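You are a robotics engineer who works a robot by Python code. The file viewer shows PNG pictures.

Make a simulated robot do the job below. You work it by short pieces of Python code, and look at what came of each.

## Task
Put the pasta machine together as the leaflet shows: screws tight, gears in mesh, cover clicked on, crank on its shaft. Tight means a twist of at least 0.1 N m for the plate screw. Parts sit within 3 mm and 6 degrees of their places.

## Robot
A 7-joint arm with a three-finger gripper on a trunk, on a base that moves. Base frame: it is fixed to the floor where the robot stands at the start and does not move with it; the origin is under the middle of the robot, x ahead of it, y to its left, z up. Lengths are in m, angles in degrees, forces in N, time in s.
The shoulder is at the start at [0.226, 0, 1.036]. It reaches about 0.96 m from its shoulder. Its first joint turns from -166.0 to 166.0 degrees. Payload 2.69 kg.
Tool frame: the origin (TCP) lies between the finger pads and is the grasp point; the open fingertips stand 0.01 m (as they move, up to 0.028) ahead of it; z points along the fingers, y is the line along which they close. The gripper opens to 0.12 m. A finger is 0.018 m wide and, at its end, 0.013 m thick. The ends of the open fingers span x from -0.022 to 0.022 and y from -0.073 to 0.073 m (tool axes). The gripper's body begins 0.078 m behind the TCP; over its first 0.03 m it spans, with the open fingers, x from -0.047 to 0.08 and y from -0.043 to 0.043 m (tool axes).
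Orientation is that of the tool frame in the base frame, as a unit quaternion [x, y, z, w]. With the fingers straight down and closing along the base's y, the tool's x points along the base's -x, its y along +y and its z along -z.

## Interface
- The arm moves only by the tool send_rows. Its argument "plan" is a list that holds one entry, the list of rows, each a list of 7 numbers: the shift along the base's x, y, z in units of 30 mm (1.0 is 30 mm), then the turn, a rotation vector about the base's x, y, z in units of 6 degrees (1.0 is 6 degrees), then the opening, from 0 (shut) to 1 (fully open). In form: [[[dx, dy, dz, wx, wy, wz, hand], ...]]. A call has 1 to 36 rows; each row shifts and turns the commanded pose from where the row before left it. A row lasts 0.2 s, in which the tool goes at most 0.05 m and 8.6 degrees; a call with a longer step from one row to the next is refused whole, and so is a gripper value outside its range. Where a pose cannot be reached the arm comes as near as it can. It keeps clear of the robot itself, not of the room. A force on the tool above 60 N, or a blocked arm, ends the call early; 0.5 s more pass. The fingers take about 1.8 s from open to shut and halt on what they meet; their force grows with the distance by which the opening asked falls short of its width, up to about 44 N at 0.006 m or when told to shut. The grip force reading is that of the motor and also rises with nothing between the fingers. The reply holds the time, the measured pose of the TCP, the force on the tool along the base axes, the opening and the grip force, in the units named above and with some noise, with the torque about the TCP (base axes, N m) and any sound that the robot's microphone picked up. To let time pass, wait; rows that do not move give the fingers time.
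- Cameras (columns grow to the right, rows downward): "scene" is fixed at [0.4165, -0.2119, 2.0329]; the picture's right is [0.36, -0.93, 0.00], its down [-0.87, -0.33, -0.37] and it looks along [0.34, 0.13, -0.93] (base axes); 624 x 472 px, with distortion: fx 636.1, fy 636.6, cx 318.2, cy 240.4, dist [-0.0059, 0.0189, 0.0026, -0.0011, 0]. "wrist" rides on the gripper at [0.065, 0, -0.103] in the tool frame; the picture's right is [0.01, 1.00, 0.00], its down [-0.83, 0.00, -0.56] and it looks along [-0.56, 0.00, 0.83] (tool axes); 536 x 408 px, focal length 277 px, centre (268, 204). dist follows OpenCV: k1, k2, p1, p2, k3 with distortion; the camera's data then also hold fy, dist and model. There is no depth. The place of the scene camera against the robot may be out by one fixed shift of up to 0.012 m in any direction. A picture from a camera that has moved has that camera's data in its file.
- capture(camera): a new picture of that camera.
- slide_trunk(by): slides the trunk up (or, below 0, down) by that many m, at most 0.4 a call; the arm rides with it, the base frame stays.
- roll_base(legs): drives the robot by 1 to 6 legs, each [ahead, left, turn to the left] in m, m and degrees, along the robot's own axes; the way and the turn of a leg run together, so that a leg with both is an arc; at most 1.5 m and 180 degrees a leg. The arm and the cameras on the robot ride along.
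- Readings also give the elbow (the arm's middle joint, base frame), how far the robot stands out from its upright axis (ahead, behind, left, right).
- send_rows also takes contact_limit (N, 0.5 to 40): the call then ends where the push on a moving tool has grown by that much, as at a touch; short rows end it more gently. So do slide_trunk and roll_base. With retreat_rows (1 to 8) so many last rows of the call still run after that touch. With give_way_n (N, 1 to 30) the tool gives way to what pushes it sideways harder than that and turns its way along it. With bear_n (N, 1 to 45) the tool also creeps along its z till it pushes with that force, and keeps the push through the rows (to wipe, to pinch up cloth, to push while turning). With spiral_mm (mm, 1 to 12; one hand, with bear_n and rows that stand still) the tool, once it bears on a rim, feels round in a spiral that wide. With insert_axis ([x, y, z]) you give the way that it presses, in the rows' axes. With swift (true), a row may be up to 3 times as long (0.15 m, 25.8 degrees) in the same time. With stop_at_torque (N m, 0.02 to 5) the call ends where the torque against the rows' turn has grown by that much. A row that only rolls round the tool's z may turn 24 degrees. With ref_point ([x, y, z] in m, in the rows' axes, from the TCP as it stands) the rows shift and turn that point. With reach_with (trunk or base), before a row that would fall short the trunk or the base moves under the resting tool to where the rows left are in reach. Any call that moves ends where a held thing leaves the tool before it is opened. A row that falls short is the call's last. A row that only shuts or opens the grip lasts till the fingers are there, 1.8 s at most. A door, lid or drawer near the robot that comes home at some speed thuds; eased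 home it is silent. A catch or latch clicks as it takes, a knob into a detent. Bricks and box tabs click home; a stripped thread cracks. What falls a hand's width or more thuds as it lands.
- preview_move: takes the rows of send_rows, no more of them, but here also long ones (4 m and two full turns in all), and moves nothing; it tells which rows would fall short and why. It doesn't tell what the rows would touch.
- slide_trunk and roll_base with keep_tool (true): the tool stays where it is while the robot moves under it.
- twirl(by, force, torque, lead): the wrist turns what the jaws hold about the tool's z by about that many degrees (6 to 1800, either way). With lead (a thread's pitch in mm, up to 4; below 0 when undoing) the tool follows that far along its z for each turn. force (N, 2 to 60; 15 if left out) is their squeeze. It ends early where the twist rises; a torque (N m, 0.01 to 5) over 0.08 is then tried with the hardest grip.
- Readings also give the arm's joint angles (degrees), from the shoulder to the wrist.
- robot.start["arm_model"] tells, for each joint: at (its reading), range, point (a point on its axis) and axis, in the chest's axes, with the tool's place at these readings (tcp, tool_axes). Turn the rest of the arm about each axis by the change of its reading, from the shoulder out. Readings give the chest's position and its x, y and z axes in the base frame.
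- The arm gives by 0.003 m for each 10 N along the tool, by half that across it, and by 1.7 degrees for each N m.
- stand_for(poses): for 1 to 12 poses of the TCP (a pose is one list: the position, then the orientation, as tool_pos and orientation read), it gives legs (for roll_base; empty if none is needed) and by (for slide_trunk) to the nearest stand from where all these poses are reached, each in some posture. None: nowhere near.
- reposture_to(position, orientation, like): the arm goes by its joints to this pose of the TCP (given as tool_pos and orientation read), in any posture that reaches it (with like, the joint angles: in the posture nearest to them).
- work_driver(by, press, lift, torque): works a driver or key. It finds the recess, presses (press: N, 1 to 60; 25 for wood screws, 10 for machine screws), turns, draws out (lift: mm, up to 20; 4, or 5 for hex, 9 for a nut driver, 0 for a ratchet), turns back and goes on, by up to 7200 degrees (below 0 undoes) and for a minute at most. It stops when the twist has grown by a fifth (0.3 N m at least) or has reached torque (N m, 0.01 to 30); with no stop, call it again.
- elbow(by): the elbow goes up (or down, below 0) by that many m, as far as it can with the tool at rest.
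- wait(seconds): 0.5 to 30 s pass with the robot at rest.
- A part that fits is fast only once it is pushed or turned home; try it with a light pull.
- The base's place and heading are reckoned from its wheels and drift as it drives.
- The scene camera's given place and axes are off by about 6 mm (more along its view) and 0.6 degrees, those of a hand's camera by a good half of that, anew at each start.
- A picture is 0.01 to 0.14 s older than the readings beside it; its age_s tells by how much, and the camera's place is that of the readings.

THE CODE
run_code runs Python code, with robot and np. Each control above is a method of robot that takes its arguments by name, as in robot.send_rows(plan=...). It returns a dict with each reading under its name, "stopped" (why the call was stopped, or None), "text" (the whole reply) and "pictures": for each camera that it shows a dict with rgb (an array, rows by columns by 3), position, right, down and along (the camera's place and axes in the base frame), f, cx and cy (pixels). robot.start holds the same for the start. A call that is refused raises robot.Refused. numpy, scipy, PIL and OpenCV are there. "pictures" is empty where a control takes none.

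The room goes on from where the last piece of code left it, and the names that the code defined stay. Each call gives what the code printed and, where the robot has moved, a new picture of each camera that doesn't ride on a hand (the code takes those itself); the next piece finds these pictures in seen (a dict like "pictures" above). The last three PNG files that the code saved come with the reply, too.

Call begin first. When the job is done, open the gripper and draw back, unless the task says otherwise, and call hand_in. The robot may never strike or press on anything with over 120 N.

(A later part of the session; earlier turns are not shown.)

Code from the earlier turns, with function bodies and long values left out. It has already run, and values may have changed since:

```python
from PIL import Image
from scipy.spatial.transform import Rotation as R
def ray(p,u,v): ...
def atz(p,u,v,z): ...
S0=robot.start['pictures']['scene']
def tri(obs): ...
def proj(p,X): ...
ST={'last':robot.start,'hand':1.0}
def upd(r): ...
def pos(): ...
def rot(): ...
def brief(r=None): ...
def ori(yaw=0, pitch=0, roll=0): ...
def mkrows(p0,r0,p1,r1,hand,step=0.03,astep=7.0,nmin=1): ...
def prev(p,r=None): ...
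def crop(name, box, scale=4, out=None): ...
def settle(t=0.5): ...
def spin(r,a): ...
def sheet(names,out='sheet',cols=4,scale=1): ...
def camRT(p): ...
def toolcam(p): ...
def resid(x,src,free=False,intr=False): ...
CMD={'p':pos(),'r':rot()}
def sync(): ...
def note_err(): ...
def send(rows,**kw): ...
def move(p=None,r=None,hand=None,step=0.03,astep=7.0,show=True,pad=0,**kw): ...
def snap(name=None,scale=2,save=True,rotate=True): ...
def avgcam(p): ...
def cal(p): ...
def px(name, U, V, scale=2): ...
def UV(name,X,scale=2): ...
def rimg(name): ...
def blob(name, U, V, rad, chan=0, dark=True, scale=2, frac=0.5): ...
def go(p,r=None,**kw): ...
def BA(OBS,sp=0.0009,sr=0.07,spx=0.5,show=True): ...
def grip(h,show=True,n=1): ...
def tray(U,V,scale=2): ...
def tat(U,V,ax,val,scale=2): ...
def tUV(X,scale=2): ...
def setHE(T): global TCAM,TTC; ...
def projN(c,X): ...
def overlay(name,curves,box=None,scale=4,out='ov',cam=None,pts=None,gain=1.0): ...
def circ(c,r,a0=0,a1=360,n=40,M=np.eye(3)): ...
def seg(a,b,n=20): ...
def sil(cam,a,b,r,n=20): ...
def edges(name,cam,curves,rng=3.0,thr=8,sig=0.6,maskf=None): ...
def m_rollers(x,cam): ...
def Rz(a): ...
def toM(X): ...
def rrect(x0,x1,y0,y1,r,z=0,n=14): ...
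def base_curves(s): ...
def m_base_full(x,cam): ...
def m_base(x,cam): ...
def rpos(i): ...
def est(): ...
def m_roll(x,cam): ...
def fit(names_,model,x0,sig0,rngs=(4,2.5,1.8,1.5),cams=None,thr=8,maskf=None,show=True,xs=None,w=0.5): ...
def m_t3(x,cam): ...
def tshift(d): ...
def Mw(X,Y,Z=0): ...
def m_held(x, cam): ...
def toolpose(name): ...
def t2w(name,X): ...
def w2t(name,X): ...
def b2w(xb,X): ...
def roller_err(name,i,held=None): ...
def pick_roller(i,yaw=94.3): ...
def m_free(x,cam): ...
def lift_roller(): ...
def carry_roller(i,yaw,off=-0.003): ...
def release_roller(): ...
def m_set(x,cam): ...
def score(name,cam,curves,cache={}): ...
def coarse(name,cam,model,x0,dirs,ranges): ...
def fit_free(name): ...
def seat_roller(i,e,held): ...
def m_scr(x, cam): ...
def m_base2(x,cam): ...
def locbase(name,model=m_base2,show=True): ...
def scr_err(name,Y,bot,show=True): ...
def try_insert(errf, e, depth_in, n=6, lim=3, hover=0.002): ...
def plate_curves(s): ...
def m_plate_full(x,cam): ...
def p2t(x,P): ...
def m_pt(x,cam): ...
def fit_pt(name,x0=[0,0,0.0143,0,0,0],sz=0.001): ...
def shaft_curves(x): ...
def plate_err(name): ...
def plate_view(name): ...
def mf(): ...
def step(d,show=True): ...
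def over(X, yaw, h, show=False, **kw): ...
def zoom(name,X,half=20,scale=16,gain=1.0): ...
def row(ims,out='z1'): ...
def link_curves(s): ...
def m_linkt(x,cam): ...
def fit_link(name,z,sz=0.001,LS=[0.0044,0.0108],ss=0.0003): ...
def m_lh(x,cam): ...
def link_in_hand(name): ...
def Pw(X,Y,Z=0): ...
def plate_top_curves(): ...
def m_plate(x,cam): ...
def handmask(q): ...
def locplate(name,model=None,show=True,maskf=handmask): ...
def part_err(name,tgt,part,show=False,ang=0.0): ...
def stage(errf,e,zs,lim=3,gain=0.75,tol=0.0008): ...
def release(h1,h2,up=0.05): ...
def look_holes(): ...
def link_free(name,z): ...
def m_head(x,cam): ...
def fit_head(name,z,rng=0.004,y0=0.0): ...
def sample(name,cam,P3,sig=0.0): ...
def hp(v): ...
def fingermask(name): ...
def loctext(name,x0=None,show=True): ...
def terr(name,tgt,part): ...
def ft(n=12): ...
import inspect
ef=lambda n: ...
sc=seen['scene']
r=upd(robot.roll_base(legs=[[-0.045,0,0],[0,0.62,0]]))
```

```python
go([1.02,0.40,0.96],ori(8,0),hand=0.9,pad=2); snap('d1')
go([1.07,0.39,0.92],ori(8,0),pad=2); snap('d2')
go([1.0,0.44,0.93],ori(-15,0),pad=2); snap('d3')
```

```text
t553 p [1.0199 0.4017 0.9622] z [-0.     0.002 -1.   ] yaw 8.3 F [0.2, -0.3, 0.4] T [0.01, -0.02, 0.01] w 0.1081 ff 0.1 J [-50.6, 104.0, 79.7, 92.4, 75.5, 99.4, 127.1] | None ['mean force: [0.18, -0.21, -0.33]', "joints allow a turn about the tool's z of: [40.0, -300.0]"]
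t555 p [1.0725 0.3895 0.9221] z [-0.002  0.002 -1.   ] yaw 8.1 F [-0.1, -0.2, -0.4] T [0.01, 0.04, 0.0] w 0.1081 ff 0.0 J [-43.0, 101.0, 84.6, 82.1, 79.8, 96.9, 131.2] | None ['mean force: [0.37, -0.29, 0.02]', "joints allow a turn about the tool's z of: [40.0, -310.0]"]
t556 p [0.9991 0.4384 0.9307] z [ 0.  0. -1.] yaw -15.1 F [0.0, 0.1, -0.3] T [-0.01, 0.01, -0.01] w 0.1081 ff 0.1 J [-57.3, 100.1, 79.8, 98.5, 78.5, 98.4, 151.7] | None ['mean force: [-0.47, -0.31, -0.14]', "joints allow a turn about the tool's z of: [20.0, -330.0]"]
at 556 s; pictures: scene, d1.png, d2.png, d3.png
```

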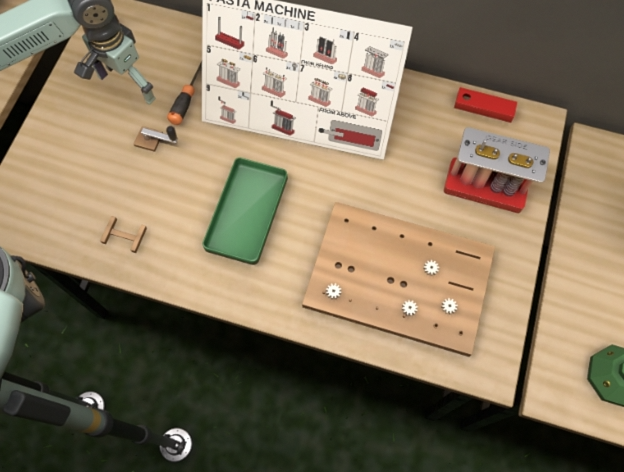

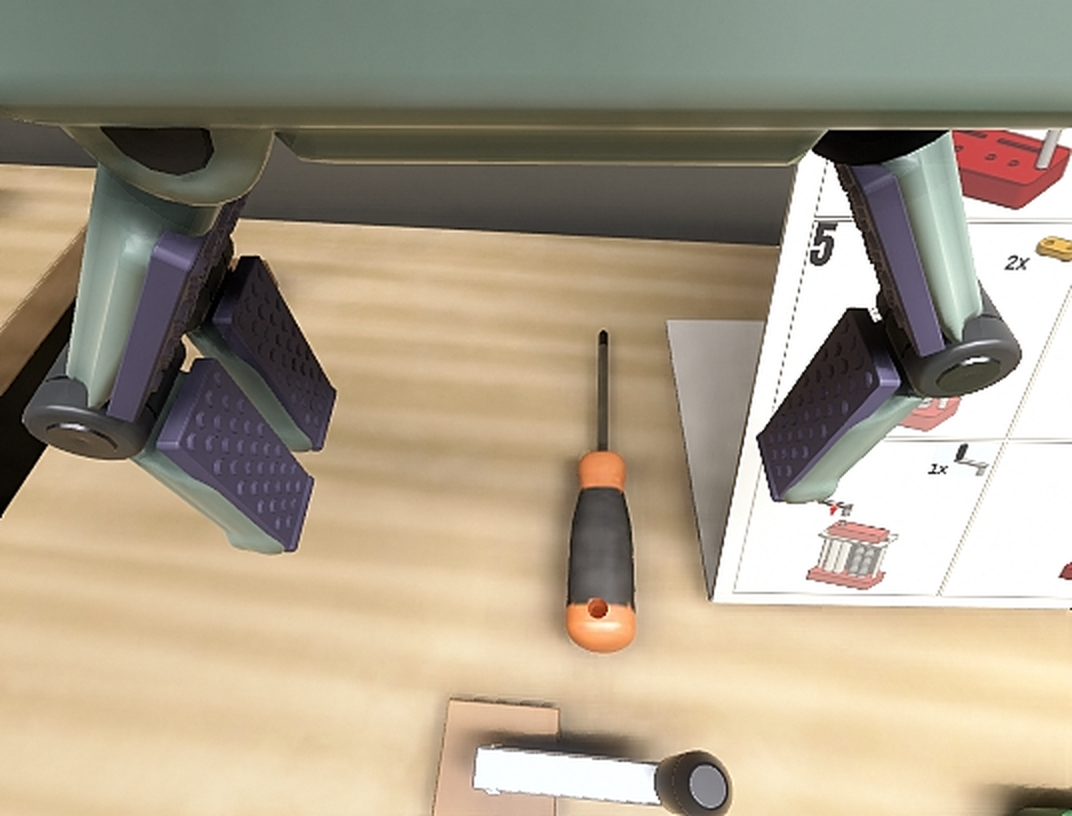

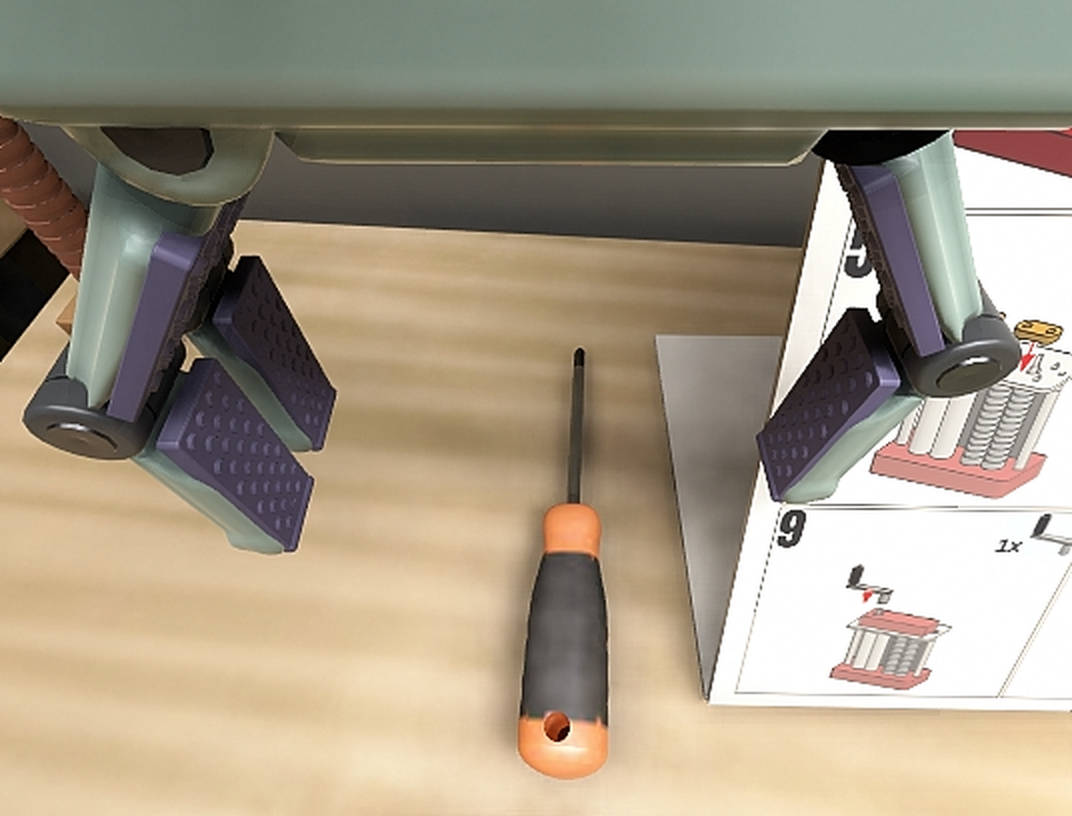

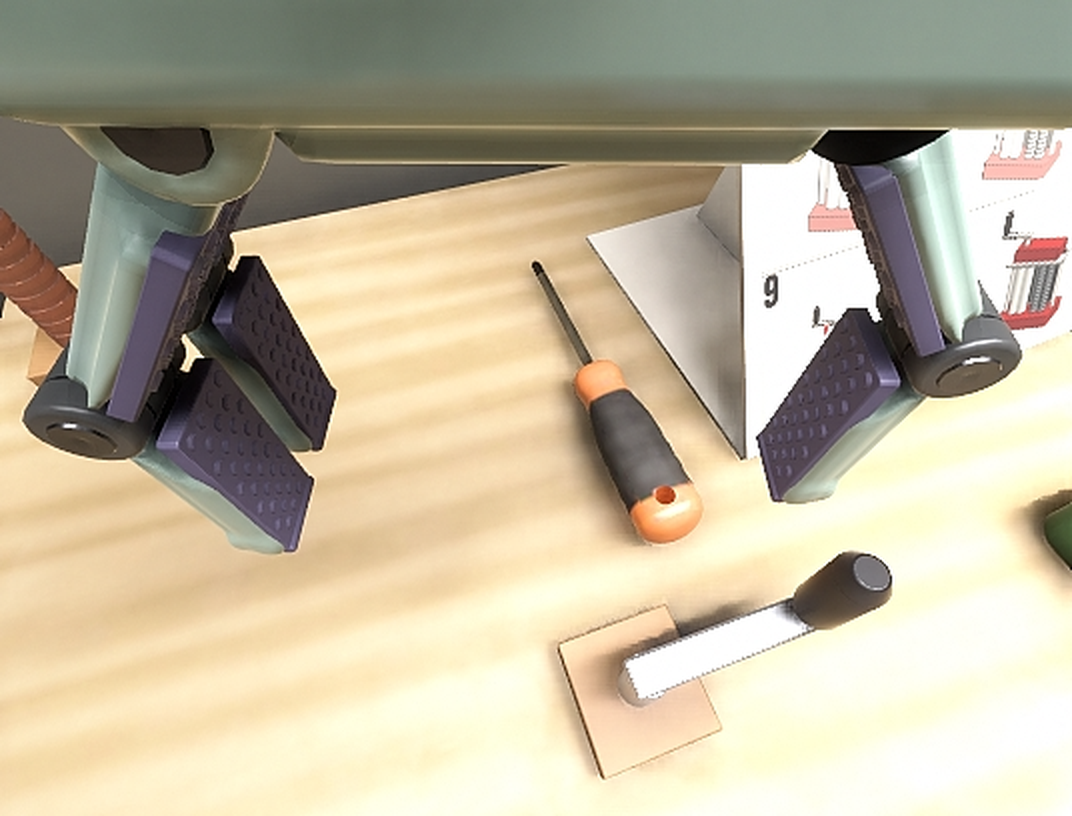

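```python
D={}
for n,obs in dict(tip=[('d1',603,330),('d2',580,348),('d3',535,263)],
   hole=[('d1',598,608),('d2',557,726),('d3',665,495)],
   neck=[('d1',603,456),('d2',573,508),('d3',590,365)],
   rear=[('d1',601,652),('d2',563,779),('d3',676,540)],
   lf=[('d1',714,601),('d2',708,702),('d3',745,459)],
   lb=[('d1',667,321),('d2',655,336),('d3',586,237)],
   ctop=[('d1',709,787),('d3',871,573)],
   b1=[('d1',449,699),('d3',559,645)],b2=[('d1',559,708),('d3',665,604)],
   a1=[('d1',477,745),('d3',624,660)],a2=[('d1',473,787),('d3',640,700)]).items():
    X,res=tri([px(*o) for o in obs]); D[n]=X; print(n,X.round(4),(res*1000).round(1))
for nm,(U,V) in dict(l=(519,735),r=(608,735),l2=(525,620),r2=(607,620),l3=(543,553),r3=(598,553),l4=(544,520),r4=(600,520),s1=(568,480),s2=(580,480)).items():
    print(nm,atz(*px('d2',U,V),0.793).round(4))
```

```text
tip [1.2121 0.3864 0.786 ] [0.4 0.6 1. ]
hole [1.0253 0.3757 0.8106] [0.5 0.8 0.4]
neck [1.1118 0.3798 0.796 ] [1.4 0.2 1.5]
rear [1.0114 0.3711 0.7887] [0.4 0.5 0.2]
lf [1.0447 0.3175 0.7821] [0.9 1.  0.1]
lb [1.2312 0.3443 0.7823] [0.8 0.6 0.2]
ctop [0.9642 0.3409 0.8606] [0.4 0.4]
b1 [0.9812 0.4355 0.7912] [0.1 0.1]
b2 [0.9853 0.3873 0.7912] [0.1 0.1]
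a1 [0.9653 0.417  0.8201] [0.1 0.1]
a2 [0.9521 0.4157 0.8189] [0. 0.]
l [1.0224 0.3891 0.793 ]
r [1.0272 0.3573 0.793 ]
l2 [1.062  0.3934 0.793 ]
r2 [1.067  0.3608 0.793 ]
l3 [1.0904 0.3902 0.793 ]
r3 [1.094  0.3668 0.793 ]
l4 [1.1054 0.3919 0.793 ]
r4 [1.1091 0.3673 0.793 ]
s1 [1.1266 0.3837 0.793 ]
s2 [1.1274 0.3782 0.793 ]
at 556 s; pictures: none, as the robot has not moved
```

```python
SD0=dict(rear=np.array([1.010,0.3715,0.796]),tip=D['tip'].copy(),base=ST['last']['robot x, y, heading'])
go([1.044,0.385,0.90],ori(4.2,0),hand=0.47,show=False)
go([1.046,0.3745,0.85],ori(4.2,0),step=0.015,pad=2); snap('d4')
ax=np.array([SD0['rear'],SD0['tip']])
overlay('d4',[seg(ax[0],ax[1]),np.array([[1.046,0.3741,0.795]]),np.array([t2w('d4',[0,0,0.055])])],scale=2)
```

```text
t558 p [1.0484 0.3734 0.8491] z [-0.     0.004 -1.   ] yaw 4.6 F [0.6, 1.1, 0.3] T [-0.02, 0.04, 0.0] w 0.0561 ff 0.0 J [-45.3, 96.0, 88.9, 91.1, 84.1, 91.2, 129.3] | None ['mean force: [0.46, -0.3, -0.3]', "joints allow a turn about the tool's z of: [40.0, -310.0]"]
at 558 s; pictures: scene, d4.png, ov.png
```

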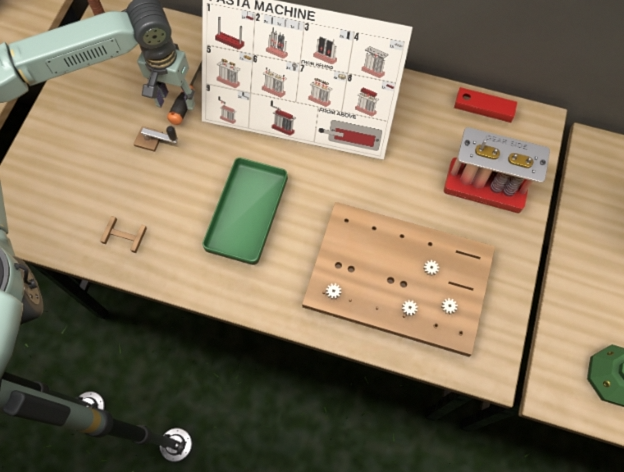

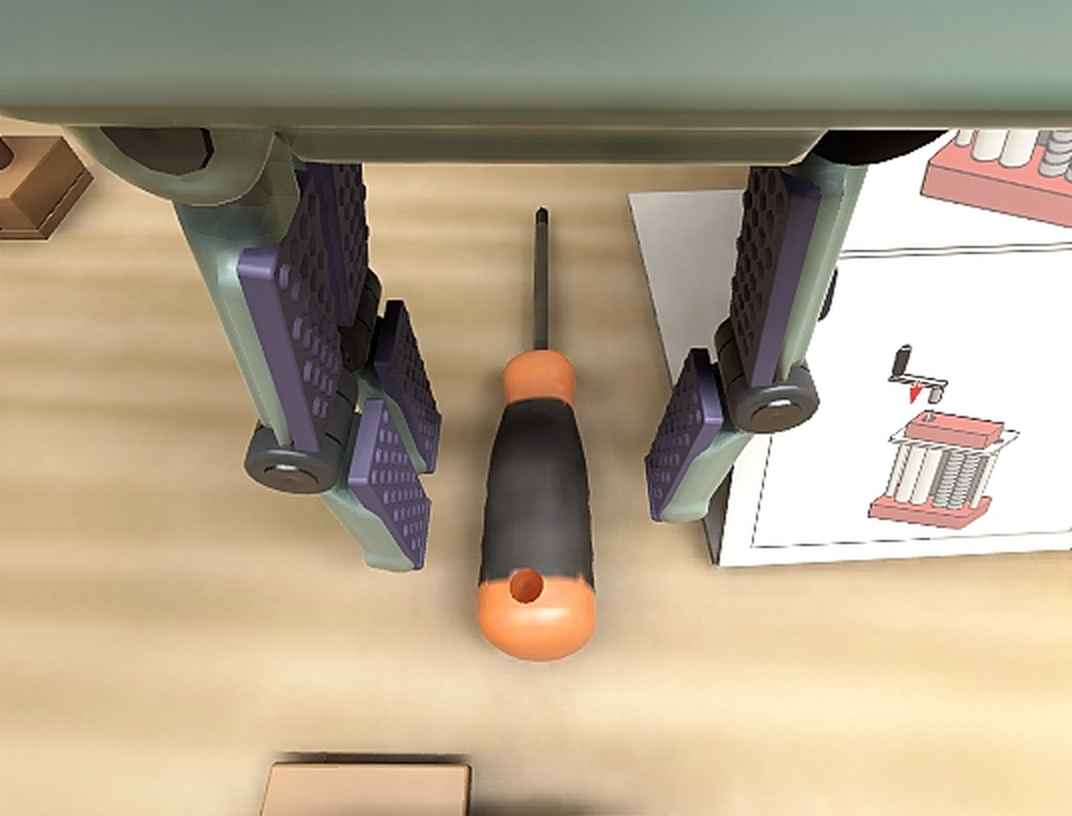

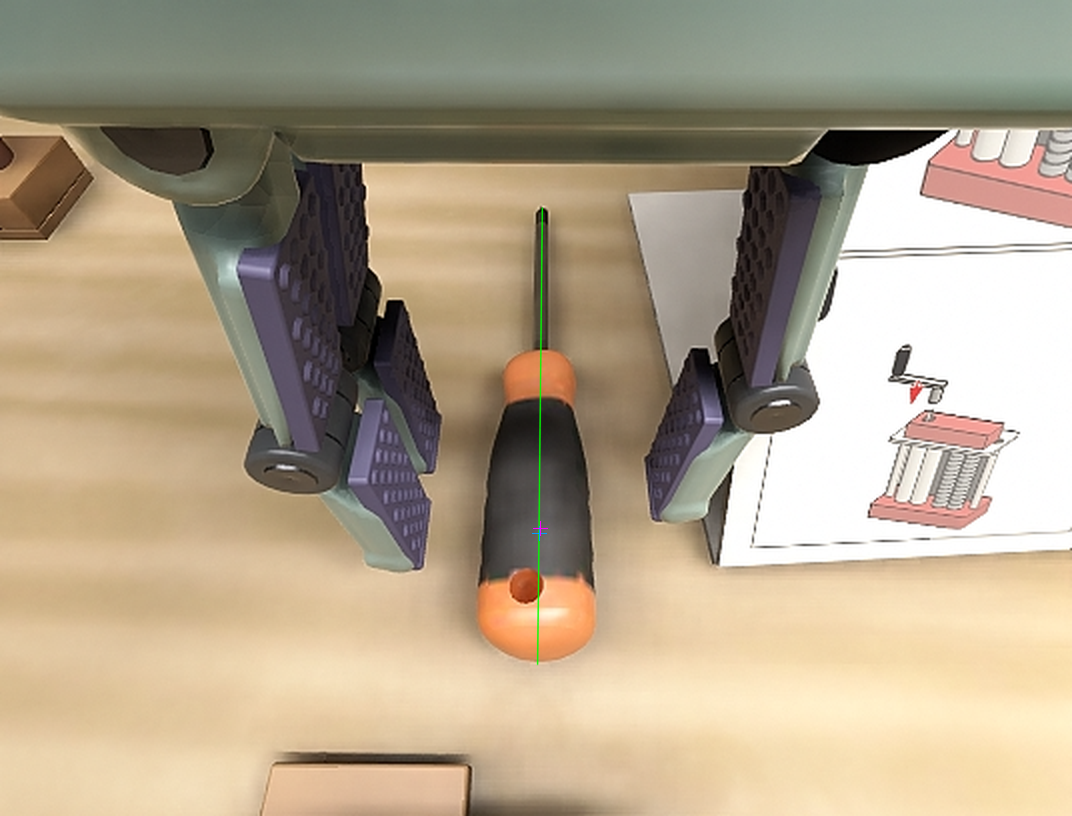

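```python
move([1.045,0.3752,0.825],step=0.008,contact_limit=4)
r=move([1.045,0.3752,0.806],step=0.002,contact_limit=3,pad=2)
snap('d5')
```

```text
t560 p [1.0453 0.3761 0.8236] z [-0.     0.004 -1.   ] yaw 4.6 F [-0.1, 0.1, 0.6] T [0.01, 0.02, -0.04] w 0.0561 ff 0.0 J [-45.6, 94.2, 90.7, 91.8, 85.9, 89.3, 129.1] | None ["joints allow a turn about the tool's z of: [40.0, -310.0]"]
t562 p [1.0448 0.3752 0.8064] z [-0.     0.004 -1.   ] yaw 4.6 F [0.6, 0.3, 1.0] T [-0.02, -0.01, 0.0] w 0.0561 ff 0.1 J [-45.7, 93.0, 92.0, 92.1, 87.1, 88.1, 129.0] | stopped in row 11: the force on the tool changed by as much as was asked; the commanded pose now lies on the row's line, as far along as the tool got ["joints allow a turn about the tool's z of: [40.0, -300.0]", "stopped in row 11: the force on the tool changed by as much as was asked; the commanded pose now lies on the row's line, as far along as the tool got"]
at 562 s; pictures: scene, d5.png
```

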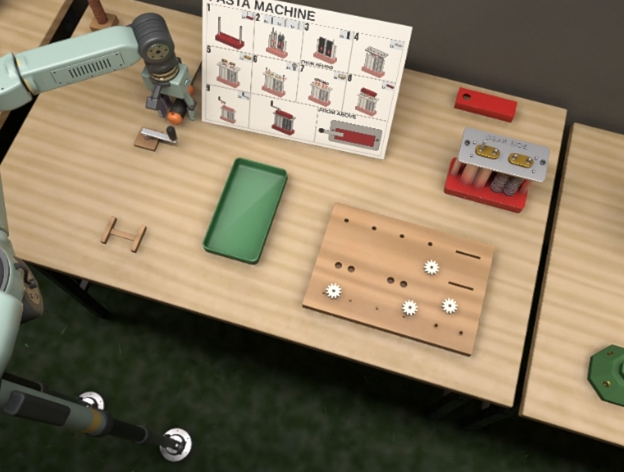

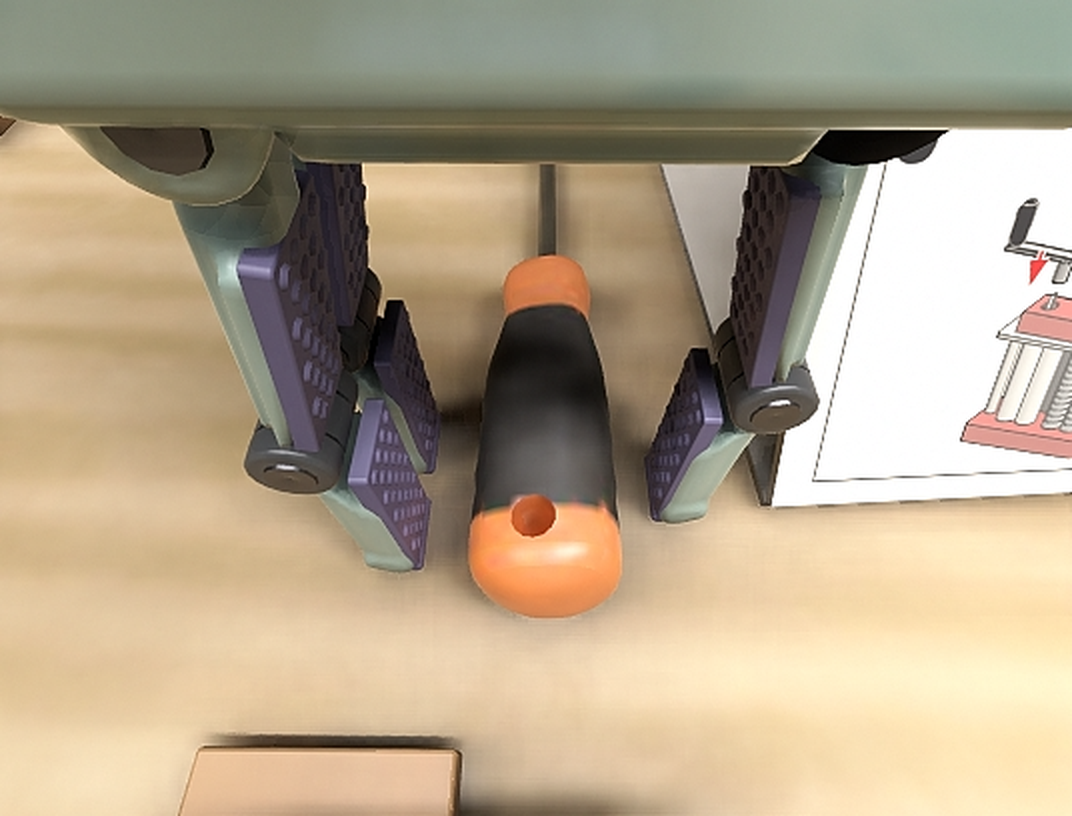

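```python
move([1.0448,0.3745,0.8100],pad=2)
grip(0.31,n=1); grip(0.225,n=4)
snap('d6'); GP0=(pos().copy(),rot(),CMD['p'].copy())
```

```text
t563 p [1.0462 0.3753 0.8111] z [-0.     0.004 -1.   ] yaw 4.6 F [0.8, 0.6, -0.7] T [-0.02, 0.0, -0.03] w 0.0561 ff 0.1 J [-45.7, 93.4, 91.7, 92.0, 86.8, 88.4, 129.0] | None ['mean force: [-0.1, 0.08, 0.33]', "joints allow a turn about the tool's z of: [40.0, -300.0]"]
t564 p [1.0462 0.3754 0.811 ] z [-0.     0.004 -1.   ] yaw 4.6 F [1.0, 0.4, 0.3] T [-0.01, -0.03, 0.0] w 0.0368 ff 0.2 J [-45.7, 93.3, 91.7, 92.0, 86.8, 88.4, 129.0] | None ['mean force: [-0.16, -0.1, 0.11]', "joints allow a turn about the tool's z of: [40.0, -300.0]"]
t565 p [1.0462 0.3754 0.8111] z [-0.     0.004 -1.   ] yaw 4.6 F [1.1, -0.9, -0.6] T [-0.01, 0.01, -0.01] w 0.0337 ff 42.6 J [-45.7, 93.4, 91.7, 92.0, 86.8, 88.4, 128.9] | None ['mean force: [-0.11, 0.28, 0.18]', "joints allow a turn about the tool's z of: [40.0, -300.0]"]
at 565 s; pictures: scene, d6.png
```

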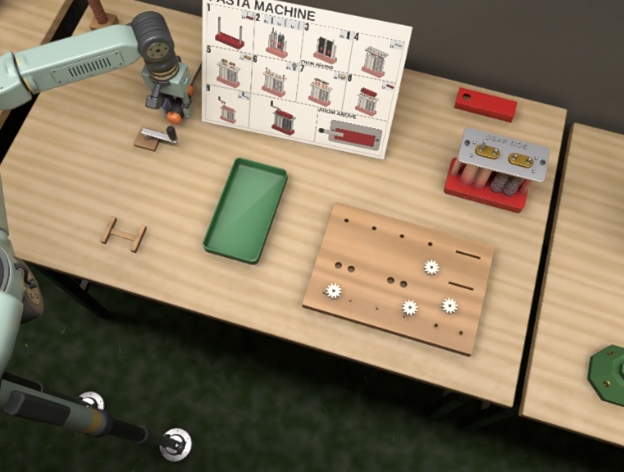

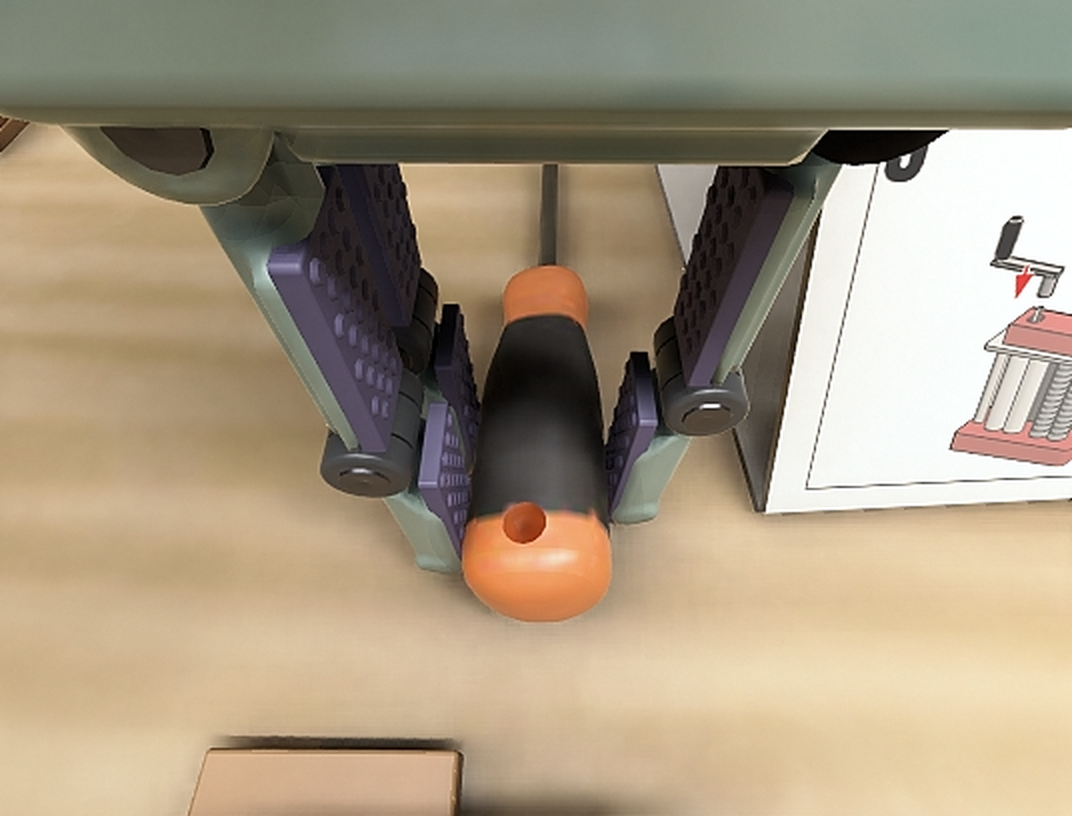

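```python
move(CMD['p']+[0,0,0.02],step=0.005,pad=2); snap('d7')
go(CMD['p']+[0,0.01,0.10],step=0.02,show=False)
go([0.92,0.36,1.03],pad=2)
sc=S0
for uv in [(338,265),(351,268),(391,280),(403,283)]:
    print(atz(seen['scene'],*uv,0.801).round(3))
print([np.round(rpos(i),4) for i in range(4)])
def pposes(h,psi,angs=(90,60,30,0)):
    out=[]
    for a in angs:
        r=ori(psi+180,-a); c=np.array([h[0],h[1],0.795+0.166]); p=c-r.apply([0,0,0.0155]); out.append(list(p)+list(r.as_quat()))
    return out
print(ori(0+180,-90).apply([0,0,1]).round(2),ori(0+180,-90).apply([1,0,0]).round(2))
for h in [(0.81,-0.10),(0.95,-0.08),(0.95,-0.27)]:
    for psi in (-90,-45,0):
        print(h,psi,robot.stand_for(poses=pposes(h,psi))['text'].replace('\n',' '))
```

```text
t567 p [1.0452 0.3764 0.8326] z [-0.002  0.004 -1.   ] yaw 4.6 F [-0.1, 0.5, -1.2] T [0.02, 0.05, 0.0] w 0.0337 ff 42.1 J [-45.6, 94.9, 90.2, 91.7, 85.2, 89.9, 129.2] | None ['mean force: [-0.19, -0.31, -0.74]', "joints allow a turn about the tool's z of: [40.0, -310.0]"]
t570 p [0.9211 0.3604 1.0293] z [-0.004  0.004 -1.   ] yaw 4.6 F [0.4, -0.2, -0.4] T [0.02, 0.07, 0.0] w 0.0337 ff 42.2 J [-55.8, 109.7, 68.8, 107.1, 64.3, 103.3, 117.2] | None ['mean force: [-1.04, -0.46, -0.77]', "joints allow a turn about the tool's z of: [60.0, -290.0]"]
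[ 0.834 -0.095  0.801]
[ 0.838 -0.122  0.801]
[ 0.843 -0.207  0.801]
[ 0.845 -0.232  0.801]
[array([ 0.9281, -0.0912]), array([ 0.9327, -0.1511]), array([ 0.9373, -0.2109]), array([ 0.9419, -0.2707])]
[ 1. -0. -0.] [ 0. -0.  1.]
(0.81, -0.1) -90 legs: [[0.0, -0.075, 0.0]] by: 0.0
(0.81, -0.1) -45 legs: [[0.075, 0.0, 0.0]] by: 0.0
(0.81, -0.1) 0 legs: [[0.075, 0.0, 0.0]] by: 0.0
(0.95, -0.08) -90 legs: [[0.075, -0.075, 0.0]] by: 0.0
(0.95, -0.08) -45 legs: [[0.075, -0.075, 0.0]] by: 0.0
(0.95, -0.08) 0 legs: [[0.075, -0.075, 0.0]] by: 0.0
(0.95, -0.27) -90 legs: [[0.15, -0.225, 0.0]] by: 0.0
(0.95, -0.27) -45 legs: [[0.225, -0.15, 0.0]] by: 0.0
(0.95, -0.27) 0 legs: [[0.15, -0.225, 0.0]] by: 0.0
at 570 s; pictures: scene, d7.png
```

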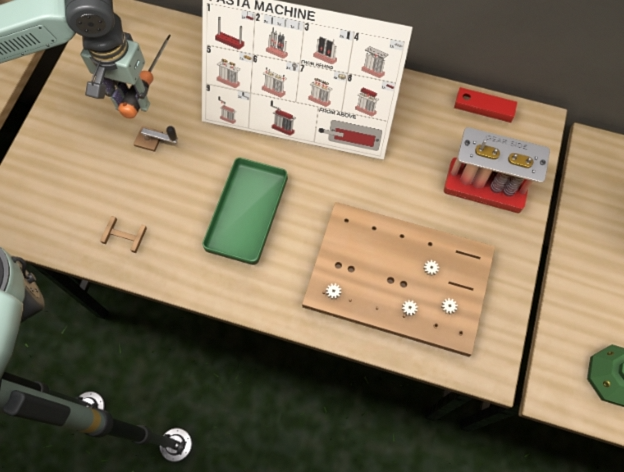

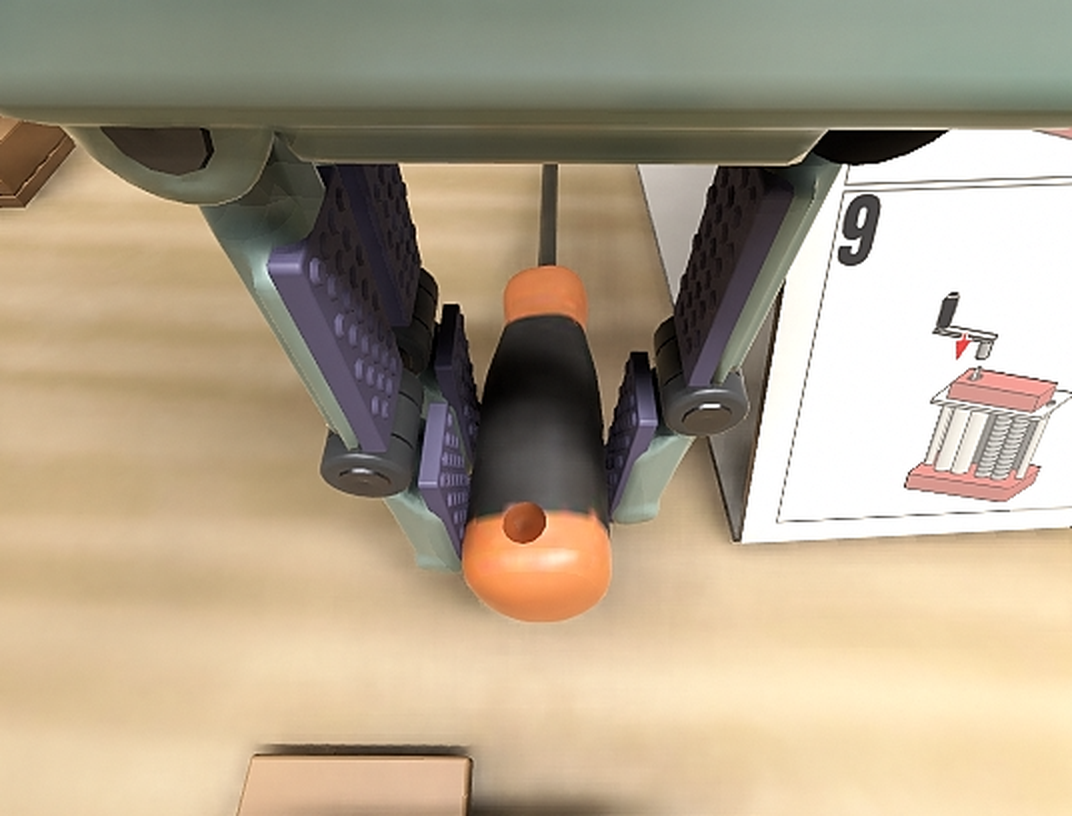

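```python
DT=w2t('d6',D['tip']); DR=w2t('d6',SD0['rear']); print(DT,DR)
r=upd(robot.roll_base(legs=[[0,-0.16,0]])); sync(); brief(); print(r['robot x, y, heading'])
def pvpath(poses):
    rows=[]; p0,r0=pos(),rot()
    for q in poses:
        p1=np.array(q[:3]); r1=R.from_quat(q[3:])
        rows.append([*((p1-p0)/0.03),*((r1*r0.inv()).as_rotvec(degrees=True)/6),ST['hand']]); p0,r0=p1,r1
    return robot.preview_move(plan=[[[float(x) for x in q] for q in rows]])['text']
def P(p,r): return list(p)+list(r.as_quat())
h=(0.834,-0.095)
for psi in (-120,-100,-80,-60):
    pp=pposes(h,psi,(90,75,60,45,30,15,0))
    up=[P(np.array(q[:3])+[0,0,0.05],R.from_quat(q[3:])) for q in pp[::-1]]
    print(psi,pvpath([P([0.85,0.0,1.03],ori(45,0))]+up+pp))
```

```text
[-0.1666 -0.0025  0.0252] [ 0.036  -0.0014  0.015 ]
t572 p [0.9205 0.1961 1.0288] z [-0.002  0.008 -1.   ] yaw 4.6 F [-0.2, -0.6, -1.4] T [0.04, 0.07, -0.01] w 0.0337 ff 41.8 J [-55.8, 109.7, 68.9, 107.1, 64.4, 103.3, 117.2] | None []
[0.2672, 0.2162, -0.3]
-120 every row is in reach
-100 every row is in reach
-80 every row is in reach
-60 would fall short: row 7, 8, 9, 10, 11 (row 7: joint 4 at its end (1 is at the shoulder); short by 0.005 m and 12.0 degrees; another posture of the arm reaches the last pose; with reach_with the robot looks for a place from which the rows are in reach)
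at 572 s; pictures: scene
```

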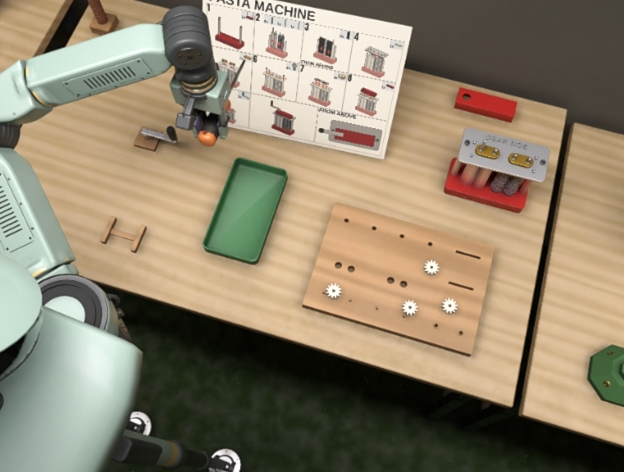

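```python
go([0.86,0.02,1.0],ori(45,0),show=False)
go([0.834,-0.03,0.94],ori(80,0),pad=2); snap('h1')
go([0.88,-0.06,0.92],ori(60,0),pad=2); snap('h2'); print(ST['last']['elbow'])
```

```text
t575 p [ 0.8345 -0.0289  0.9414] z [ 0.003 -0.    -1.   ] yaw 79.9 F [-0.1, -1.0, -0.6] T [-0.05, 0.02, 0.0] w 0.0337 ff 42.3 J [-25.9, 108.3, 79.2, 116.1, 69.1, 91.2, 7.8] | None ['mean force: [0.34, -0.22, -0.99]', "joints allow a turn about the tool's z of: [170.0, -180.0]"]
t577 p [ 0.8815 -0.0599  0.923 ] z [ 0.003 -0.001 -1.   ] yaw 60.1 F [0.0, 0.3, -0.6] T [-0.02, 0.06, 0.03] w 0.0337 ff 42.2 J [-19.5, 104.4, 82.8, 105.9, 74.3, 92.8, 32.0] | None ['mean force: [0.54, -0.17, -0.98]', "joints allow a turn about the tool's z of: [140.0, -210.0]"]
[0.8334, 0.298, 1.1316]
at 577 s; pictures: scene, h1.png, h2.png
```

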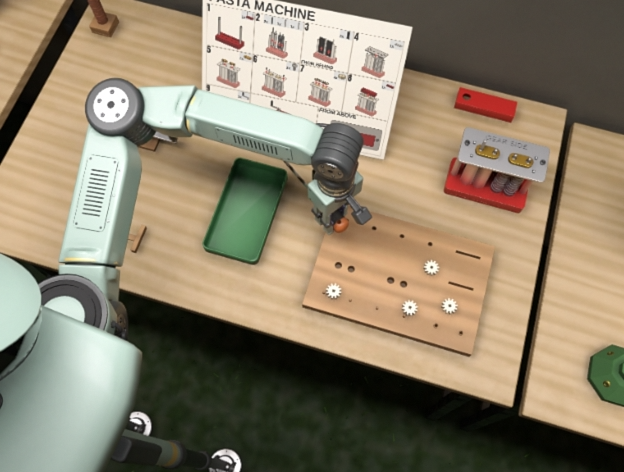

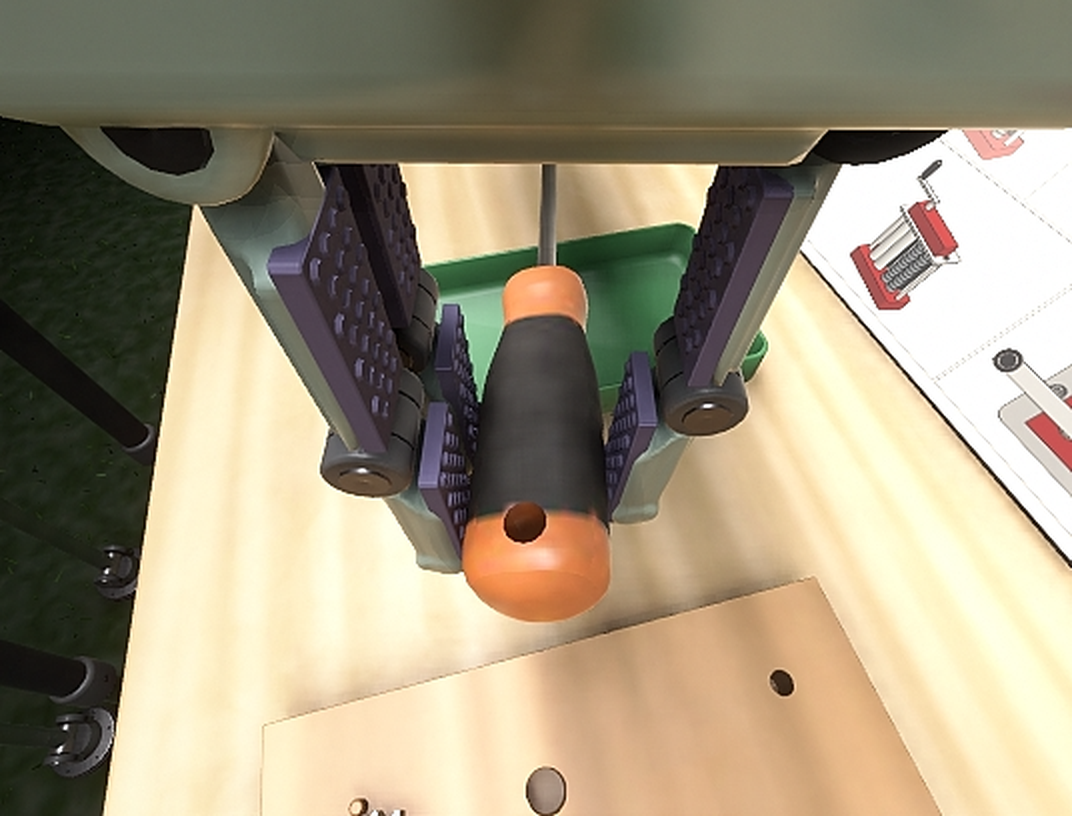

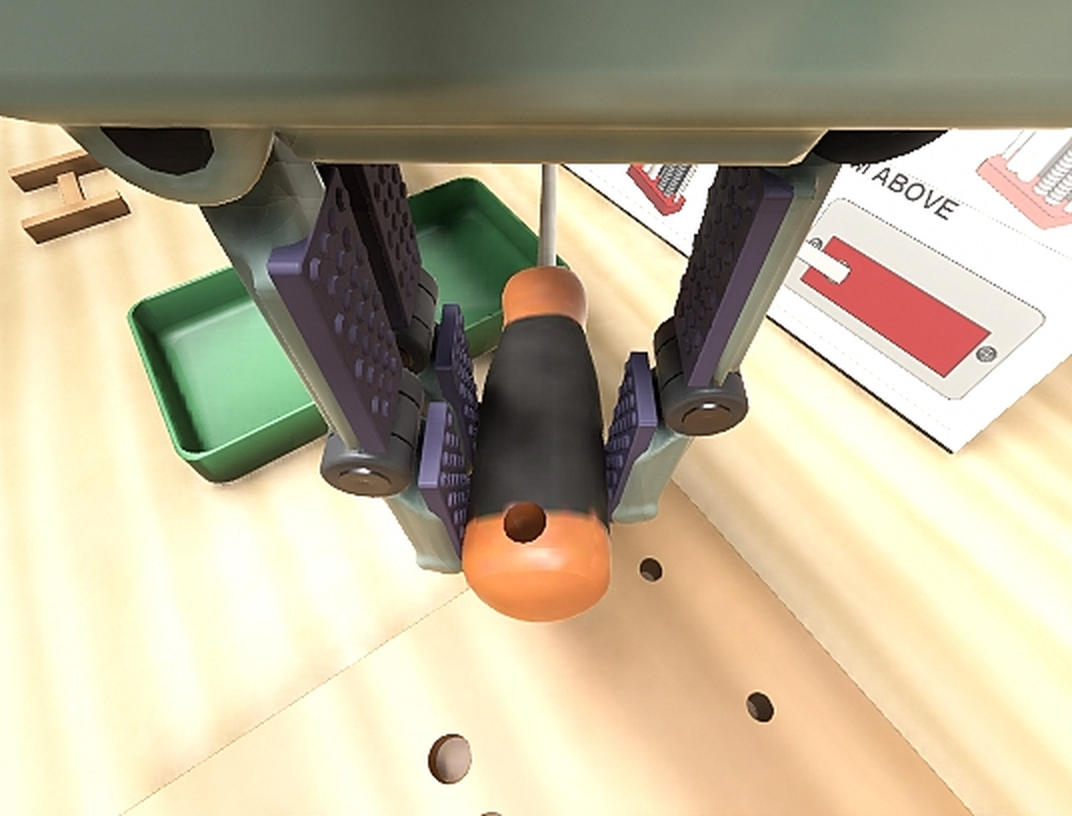

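```python
X,res=tri([px('h1',546,790),px('h2',450,758)]); print(X,res)
print(atz(*px('h1',546,790),0.801),atz(*px('h2',450,758),0.801))
print(atz(*px('h1',782,682),0.801),atz(*px('h2',651,569),0.801))
HH=(atz(*px('h1',546,790),0.801)+atz(*px('h2',450,758),0.801))/2
PSI=-100
def rp(a): return ori(PSI+180,-a)
print(rp(86.7).apply(DT-DR))
go([0.84,-0.085,1.02],rp(0),show=False)
go([0.838,-0.085,1.02],rp(45),show=False)
r=rp(86.7); p=HH+[0,0,0.03]-r.apply(DT)
go(p,r,pad=2); print(ST['last']['elbow'], pos()+rot().apply(DT))
snap('h3')
```

```text
[ 0.8263 -0.0932  0.7959] [0.0006 0.0006]
[ 0.8258 -0.0936  0.801 ] [ 0.8272 -0.0932  0.801 ]
[ 0.925  -0.0746  0.801 ] [ 0.9264 -0.0739  0.801 ]
[ 0.0013  0.0013 -0.2028]
t582 p [ 0.8272 -0.0777  1.0028] z [-0.168 -0.971 -0.17 ] yaw 80.1 F [0.0, 0.5, -1.4] T [0.0, 0.01, 0.03] w 0.0337 ff 42.3 J [-48.6, 58.4, 71.5, 128.0, 67.1, 51.3, 33.8] | stopped in row 7: the arm was blocked (forearm on something outside); the commanded pose is now the measured one ["joints allow a turn about the tool's z of: [140.0, -300.0]", 'the forearm leant on something, up to 46 N', 'hardest press of base, trunk or arm so far: 33 N', 'stops so far: 1', 'stopped in row 7: the arm was blocked (forearm on something outside); the commanded pose is now the measured one']
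[0.7274, 0.4291, 0.8577] [ 0.8317 -0.0749  0.8343]
at 582 s; hardest press of base, trunk or arm so far: 33 N; pictures: scene, h3.png
```

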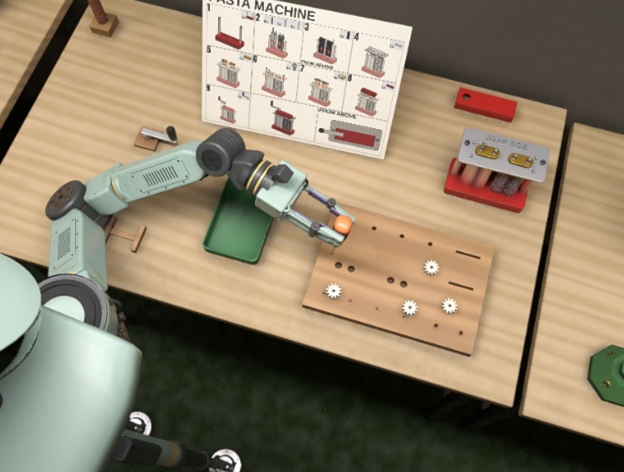

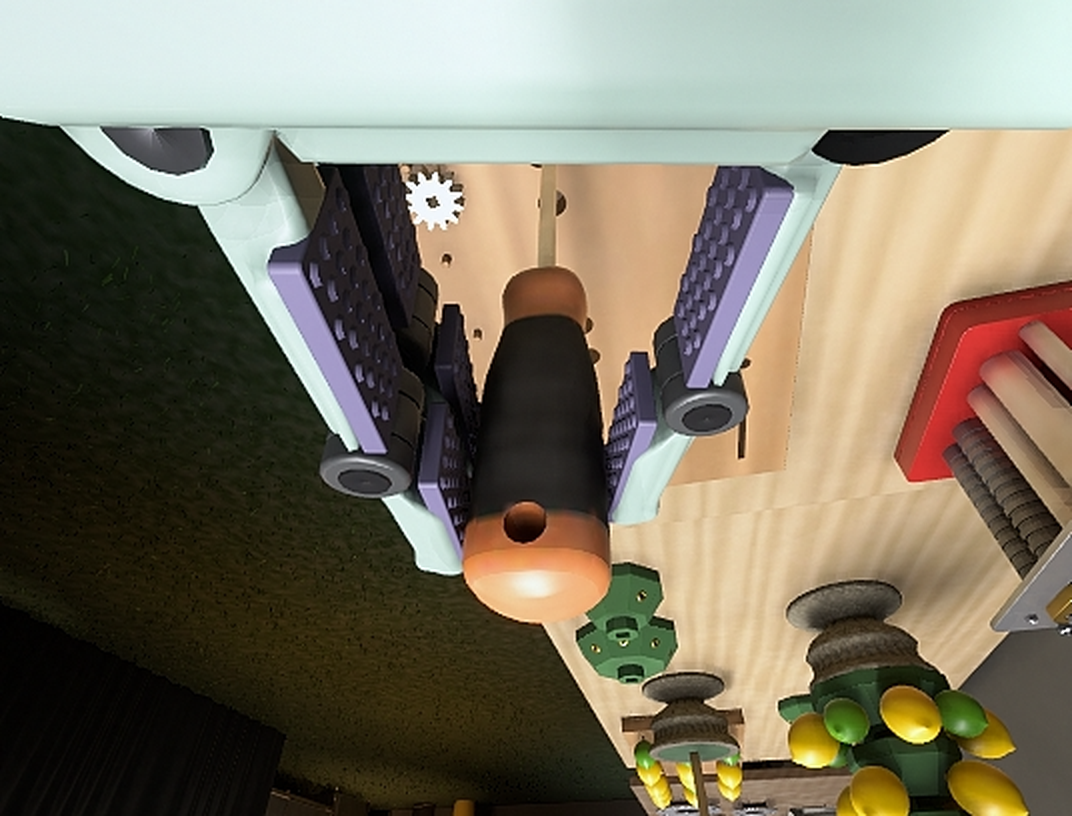

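```python
r=upd(robot.elbow(by=0.2)); sync(); print(r['text'])
sc=robot.capture(camera='scene')['pictures']['scene']
a=Image.fromarray(S0['rgb']).crop((40,90,320,300)).resize((840,630),Image.LANCZOS); b=Image.fromarray(sc['rgb']).crop((40,90,320,300)).resize((840,630),Image.LANCZOS)
im=Image.new('RGB',(1680,630)); im.paste(a,(0,0)); im.paste(b,(840,0)); im.save('cmp.png')
```

```text
time_s: 584.3
tool_pos: [0.8285, -0.0789, 1.005]
orientation: [-0.49, 0.587, -0.418, -0.491]
force: [-0.4, -0.7, -0.7]
torque: [-0.03, 0.0, -0.01]
grip_width: 0.0337
finger_force: 41.9
joint angles: [-54.2, 94.5, 90.5, 128.0, 12.5, 26.5, 77.8]
elbow: [0.7335, 0.4869, 1.0612]
trunk travel left (down, up): [-0.615, -0.001]
robot x, y, heading: [0.2672, 0.2162, -0.3]
stands out: [0.649, 0.306, 0.336, 0.327]
chest position: [0.3956, 0.2173, 1.0342]
chest axes: [[1.0, -0.0044, -0.0001], [0.0044, 1.0, 0.0], [0.0001, 0.0, 1.0]]
hardest press of base, trunk or arm so far: 33 N
stops so far: 1
at 584 s; hardest press of base, trunk or arm so far: 33 N; pictures: scene, cmp.png
```

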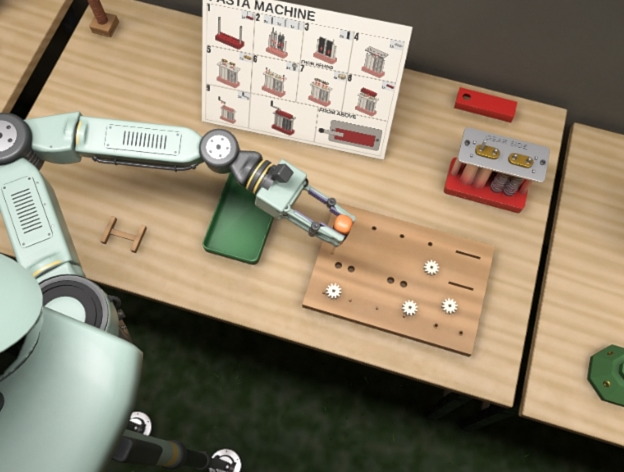

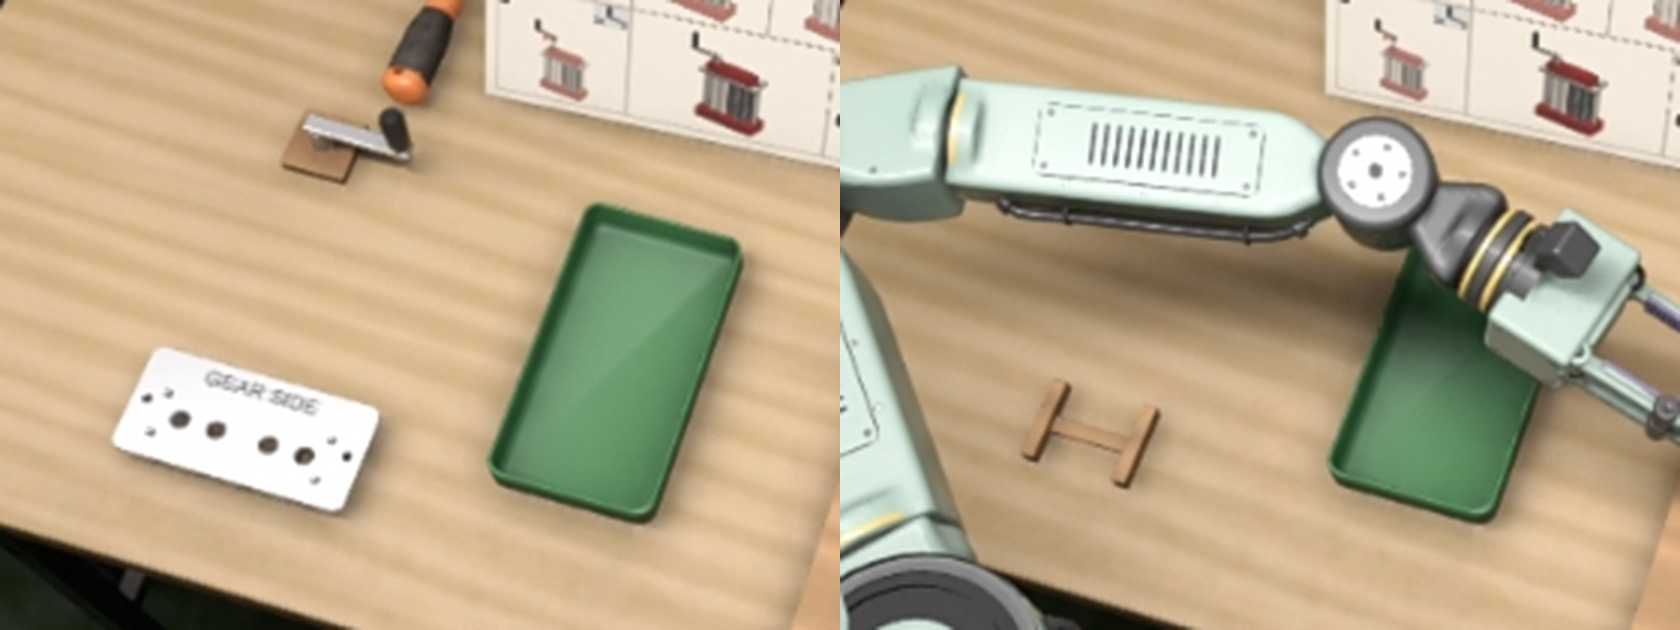

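```python
def elb(): return np.array(ST['last']['elbow'])
def gmove(p,r=None,dp=0.04,da=10,zmin=1.0,**kw):
    r=CMD['r'] if r is None else r; p=np.array(p,float)
    t=prev(p,r)
    if 'every row' not in t: print('NOT MOVED',t); return False
    p0,r0=CMD['p'].copy(),CMD['r']; rv=(r*r0.inv()).as_rotvec()
    n=int(max(1,np.ceil(np.linalg.norm(p-p0)/dp),np.ceil(np.degrees(np.linalg.norm(rv))/da)))
    for i in range(1,n+1):
        res=move(p0+(p-p0)*i/n,R.from_rotvec(rv*i/n)*r0,show=False,**kw)
        if res['stopped']: brief(); return False
        if elb()[2]<zmin:
            print('elbow low',elb()); upd(robot.elbow(by=0.08)); sync()
    brief(); print('elbow',elb()); return True
r=rp(80); p=HH+[0,0,0.012]-r.apply(DT)
gmove(p,r,dp=0.015,pad=2,contact_limit=4); print(pos()+rot().apply(DT))
snap('h4')
sc=robot.capture(camera='scene')['pictures']['scene']
Image.fromarray(sc['rgb']).crop((300,200,400,300)).resize((900,900),Image.LANCZOS).save('cmp.png')
```

```text
t588 p [ 0.8236 -0.0968  0.9803] z [-0.17  -0.969 -0.177] yaw 80.0 F [0.2, -0.6, -0.6] T [0.03, -0.02, 0.02] w 0.0337 ff 41.1 J [-51.2, 93.1, 93.7, 128.1, 14.6, 23.2, 78.5] | None ['mean force: [0.19, -0.24, -0.84]', "joints allow a turn about the tool's z of: [140.0, -310.0]", 'hardest press of base, trunk or arm so far: 33 N', 'stops so far: 1']
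elbow [0.7502 0.4749 1.0512]
[ 0.8278 -0.0927  0.8119]
at 588 s; hardest press of base, trunk or arm so far: 33 N; pictures: scene, h4.png, cmp.png
```

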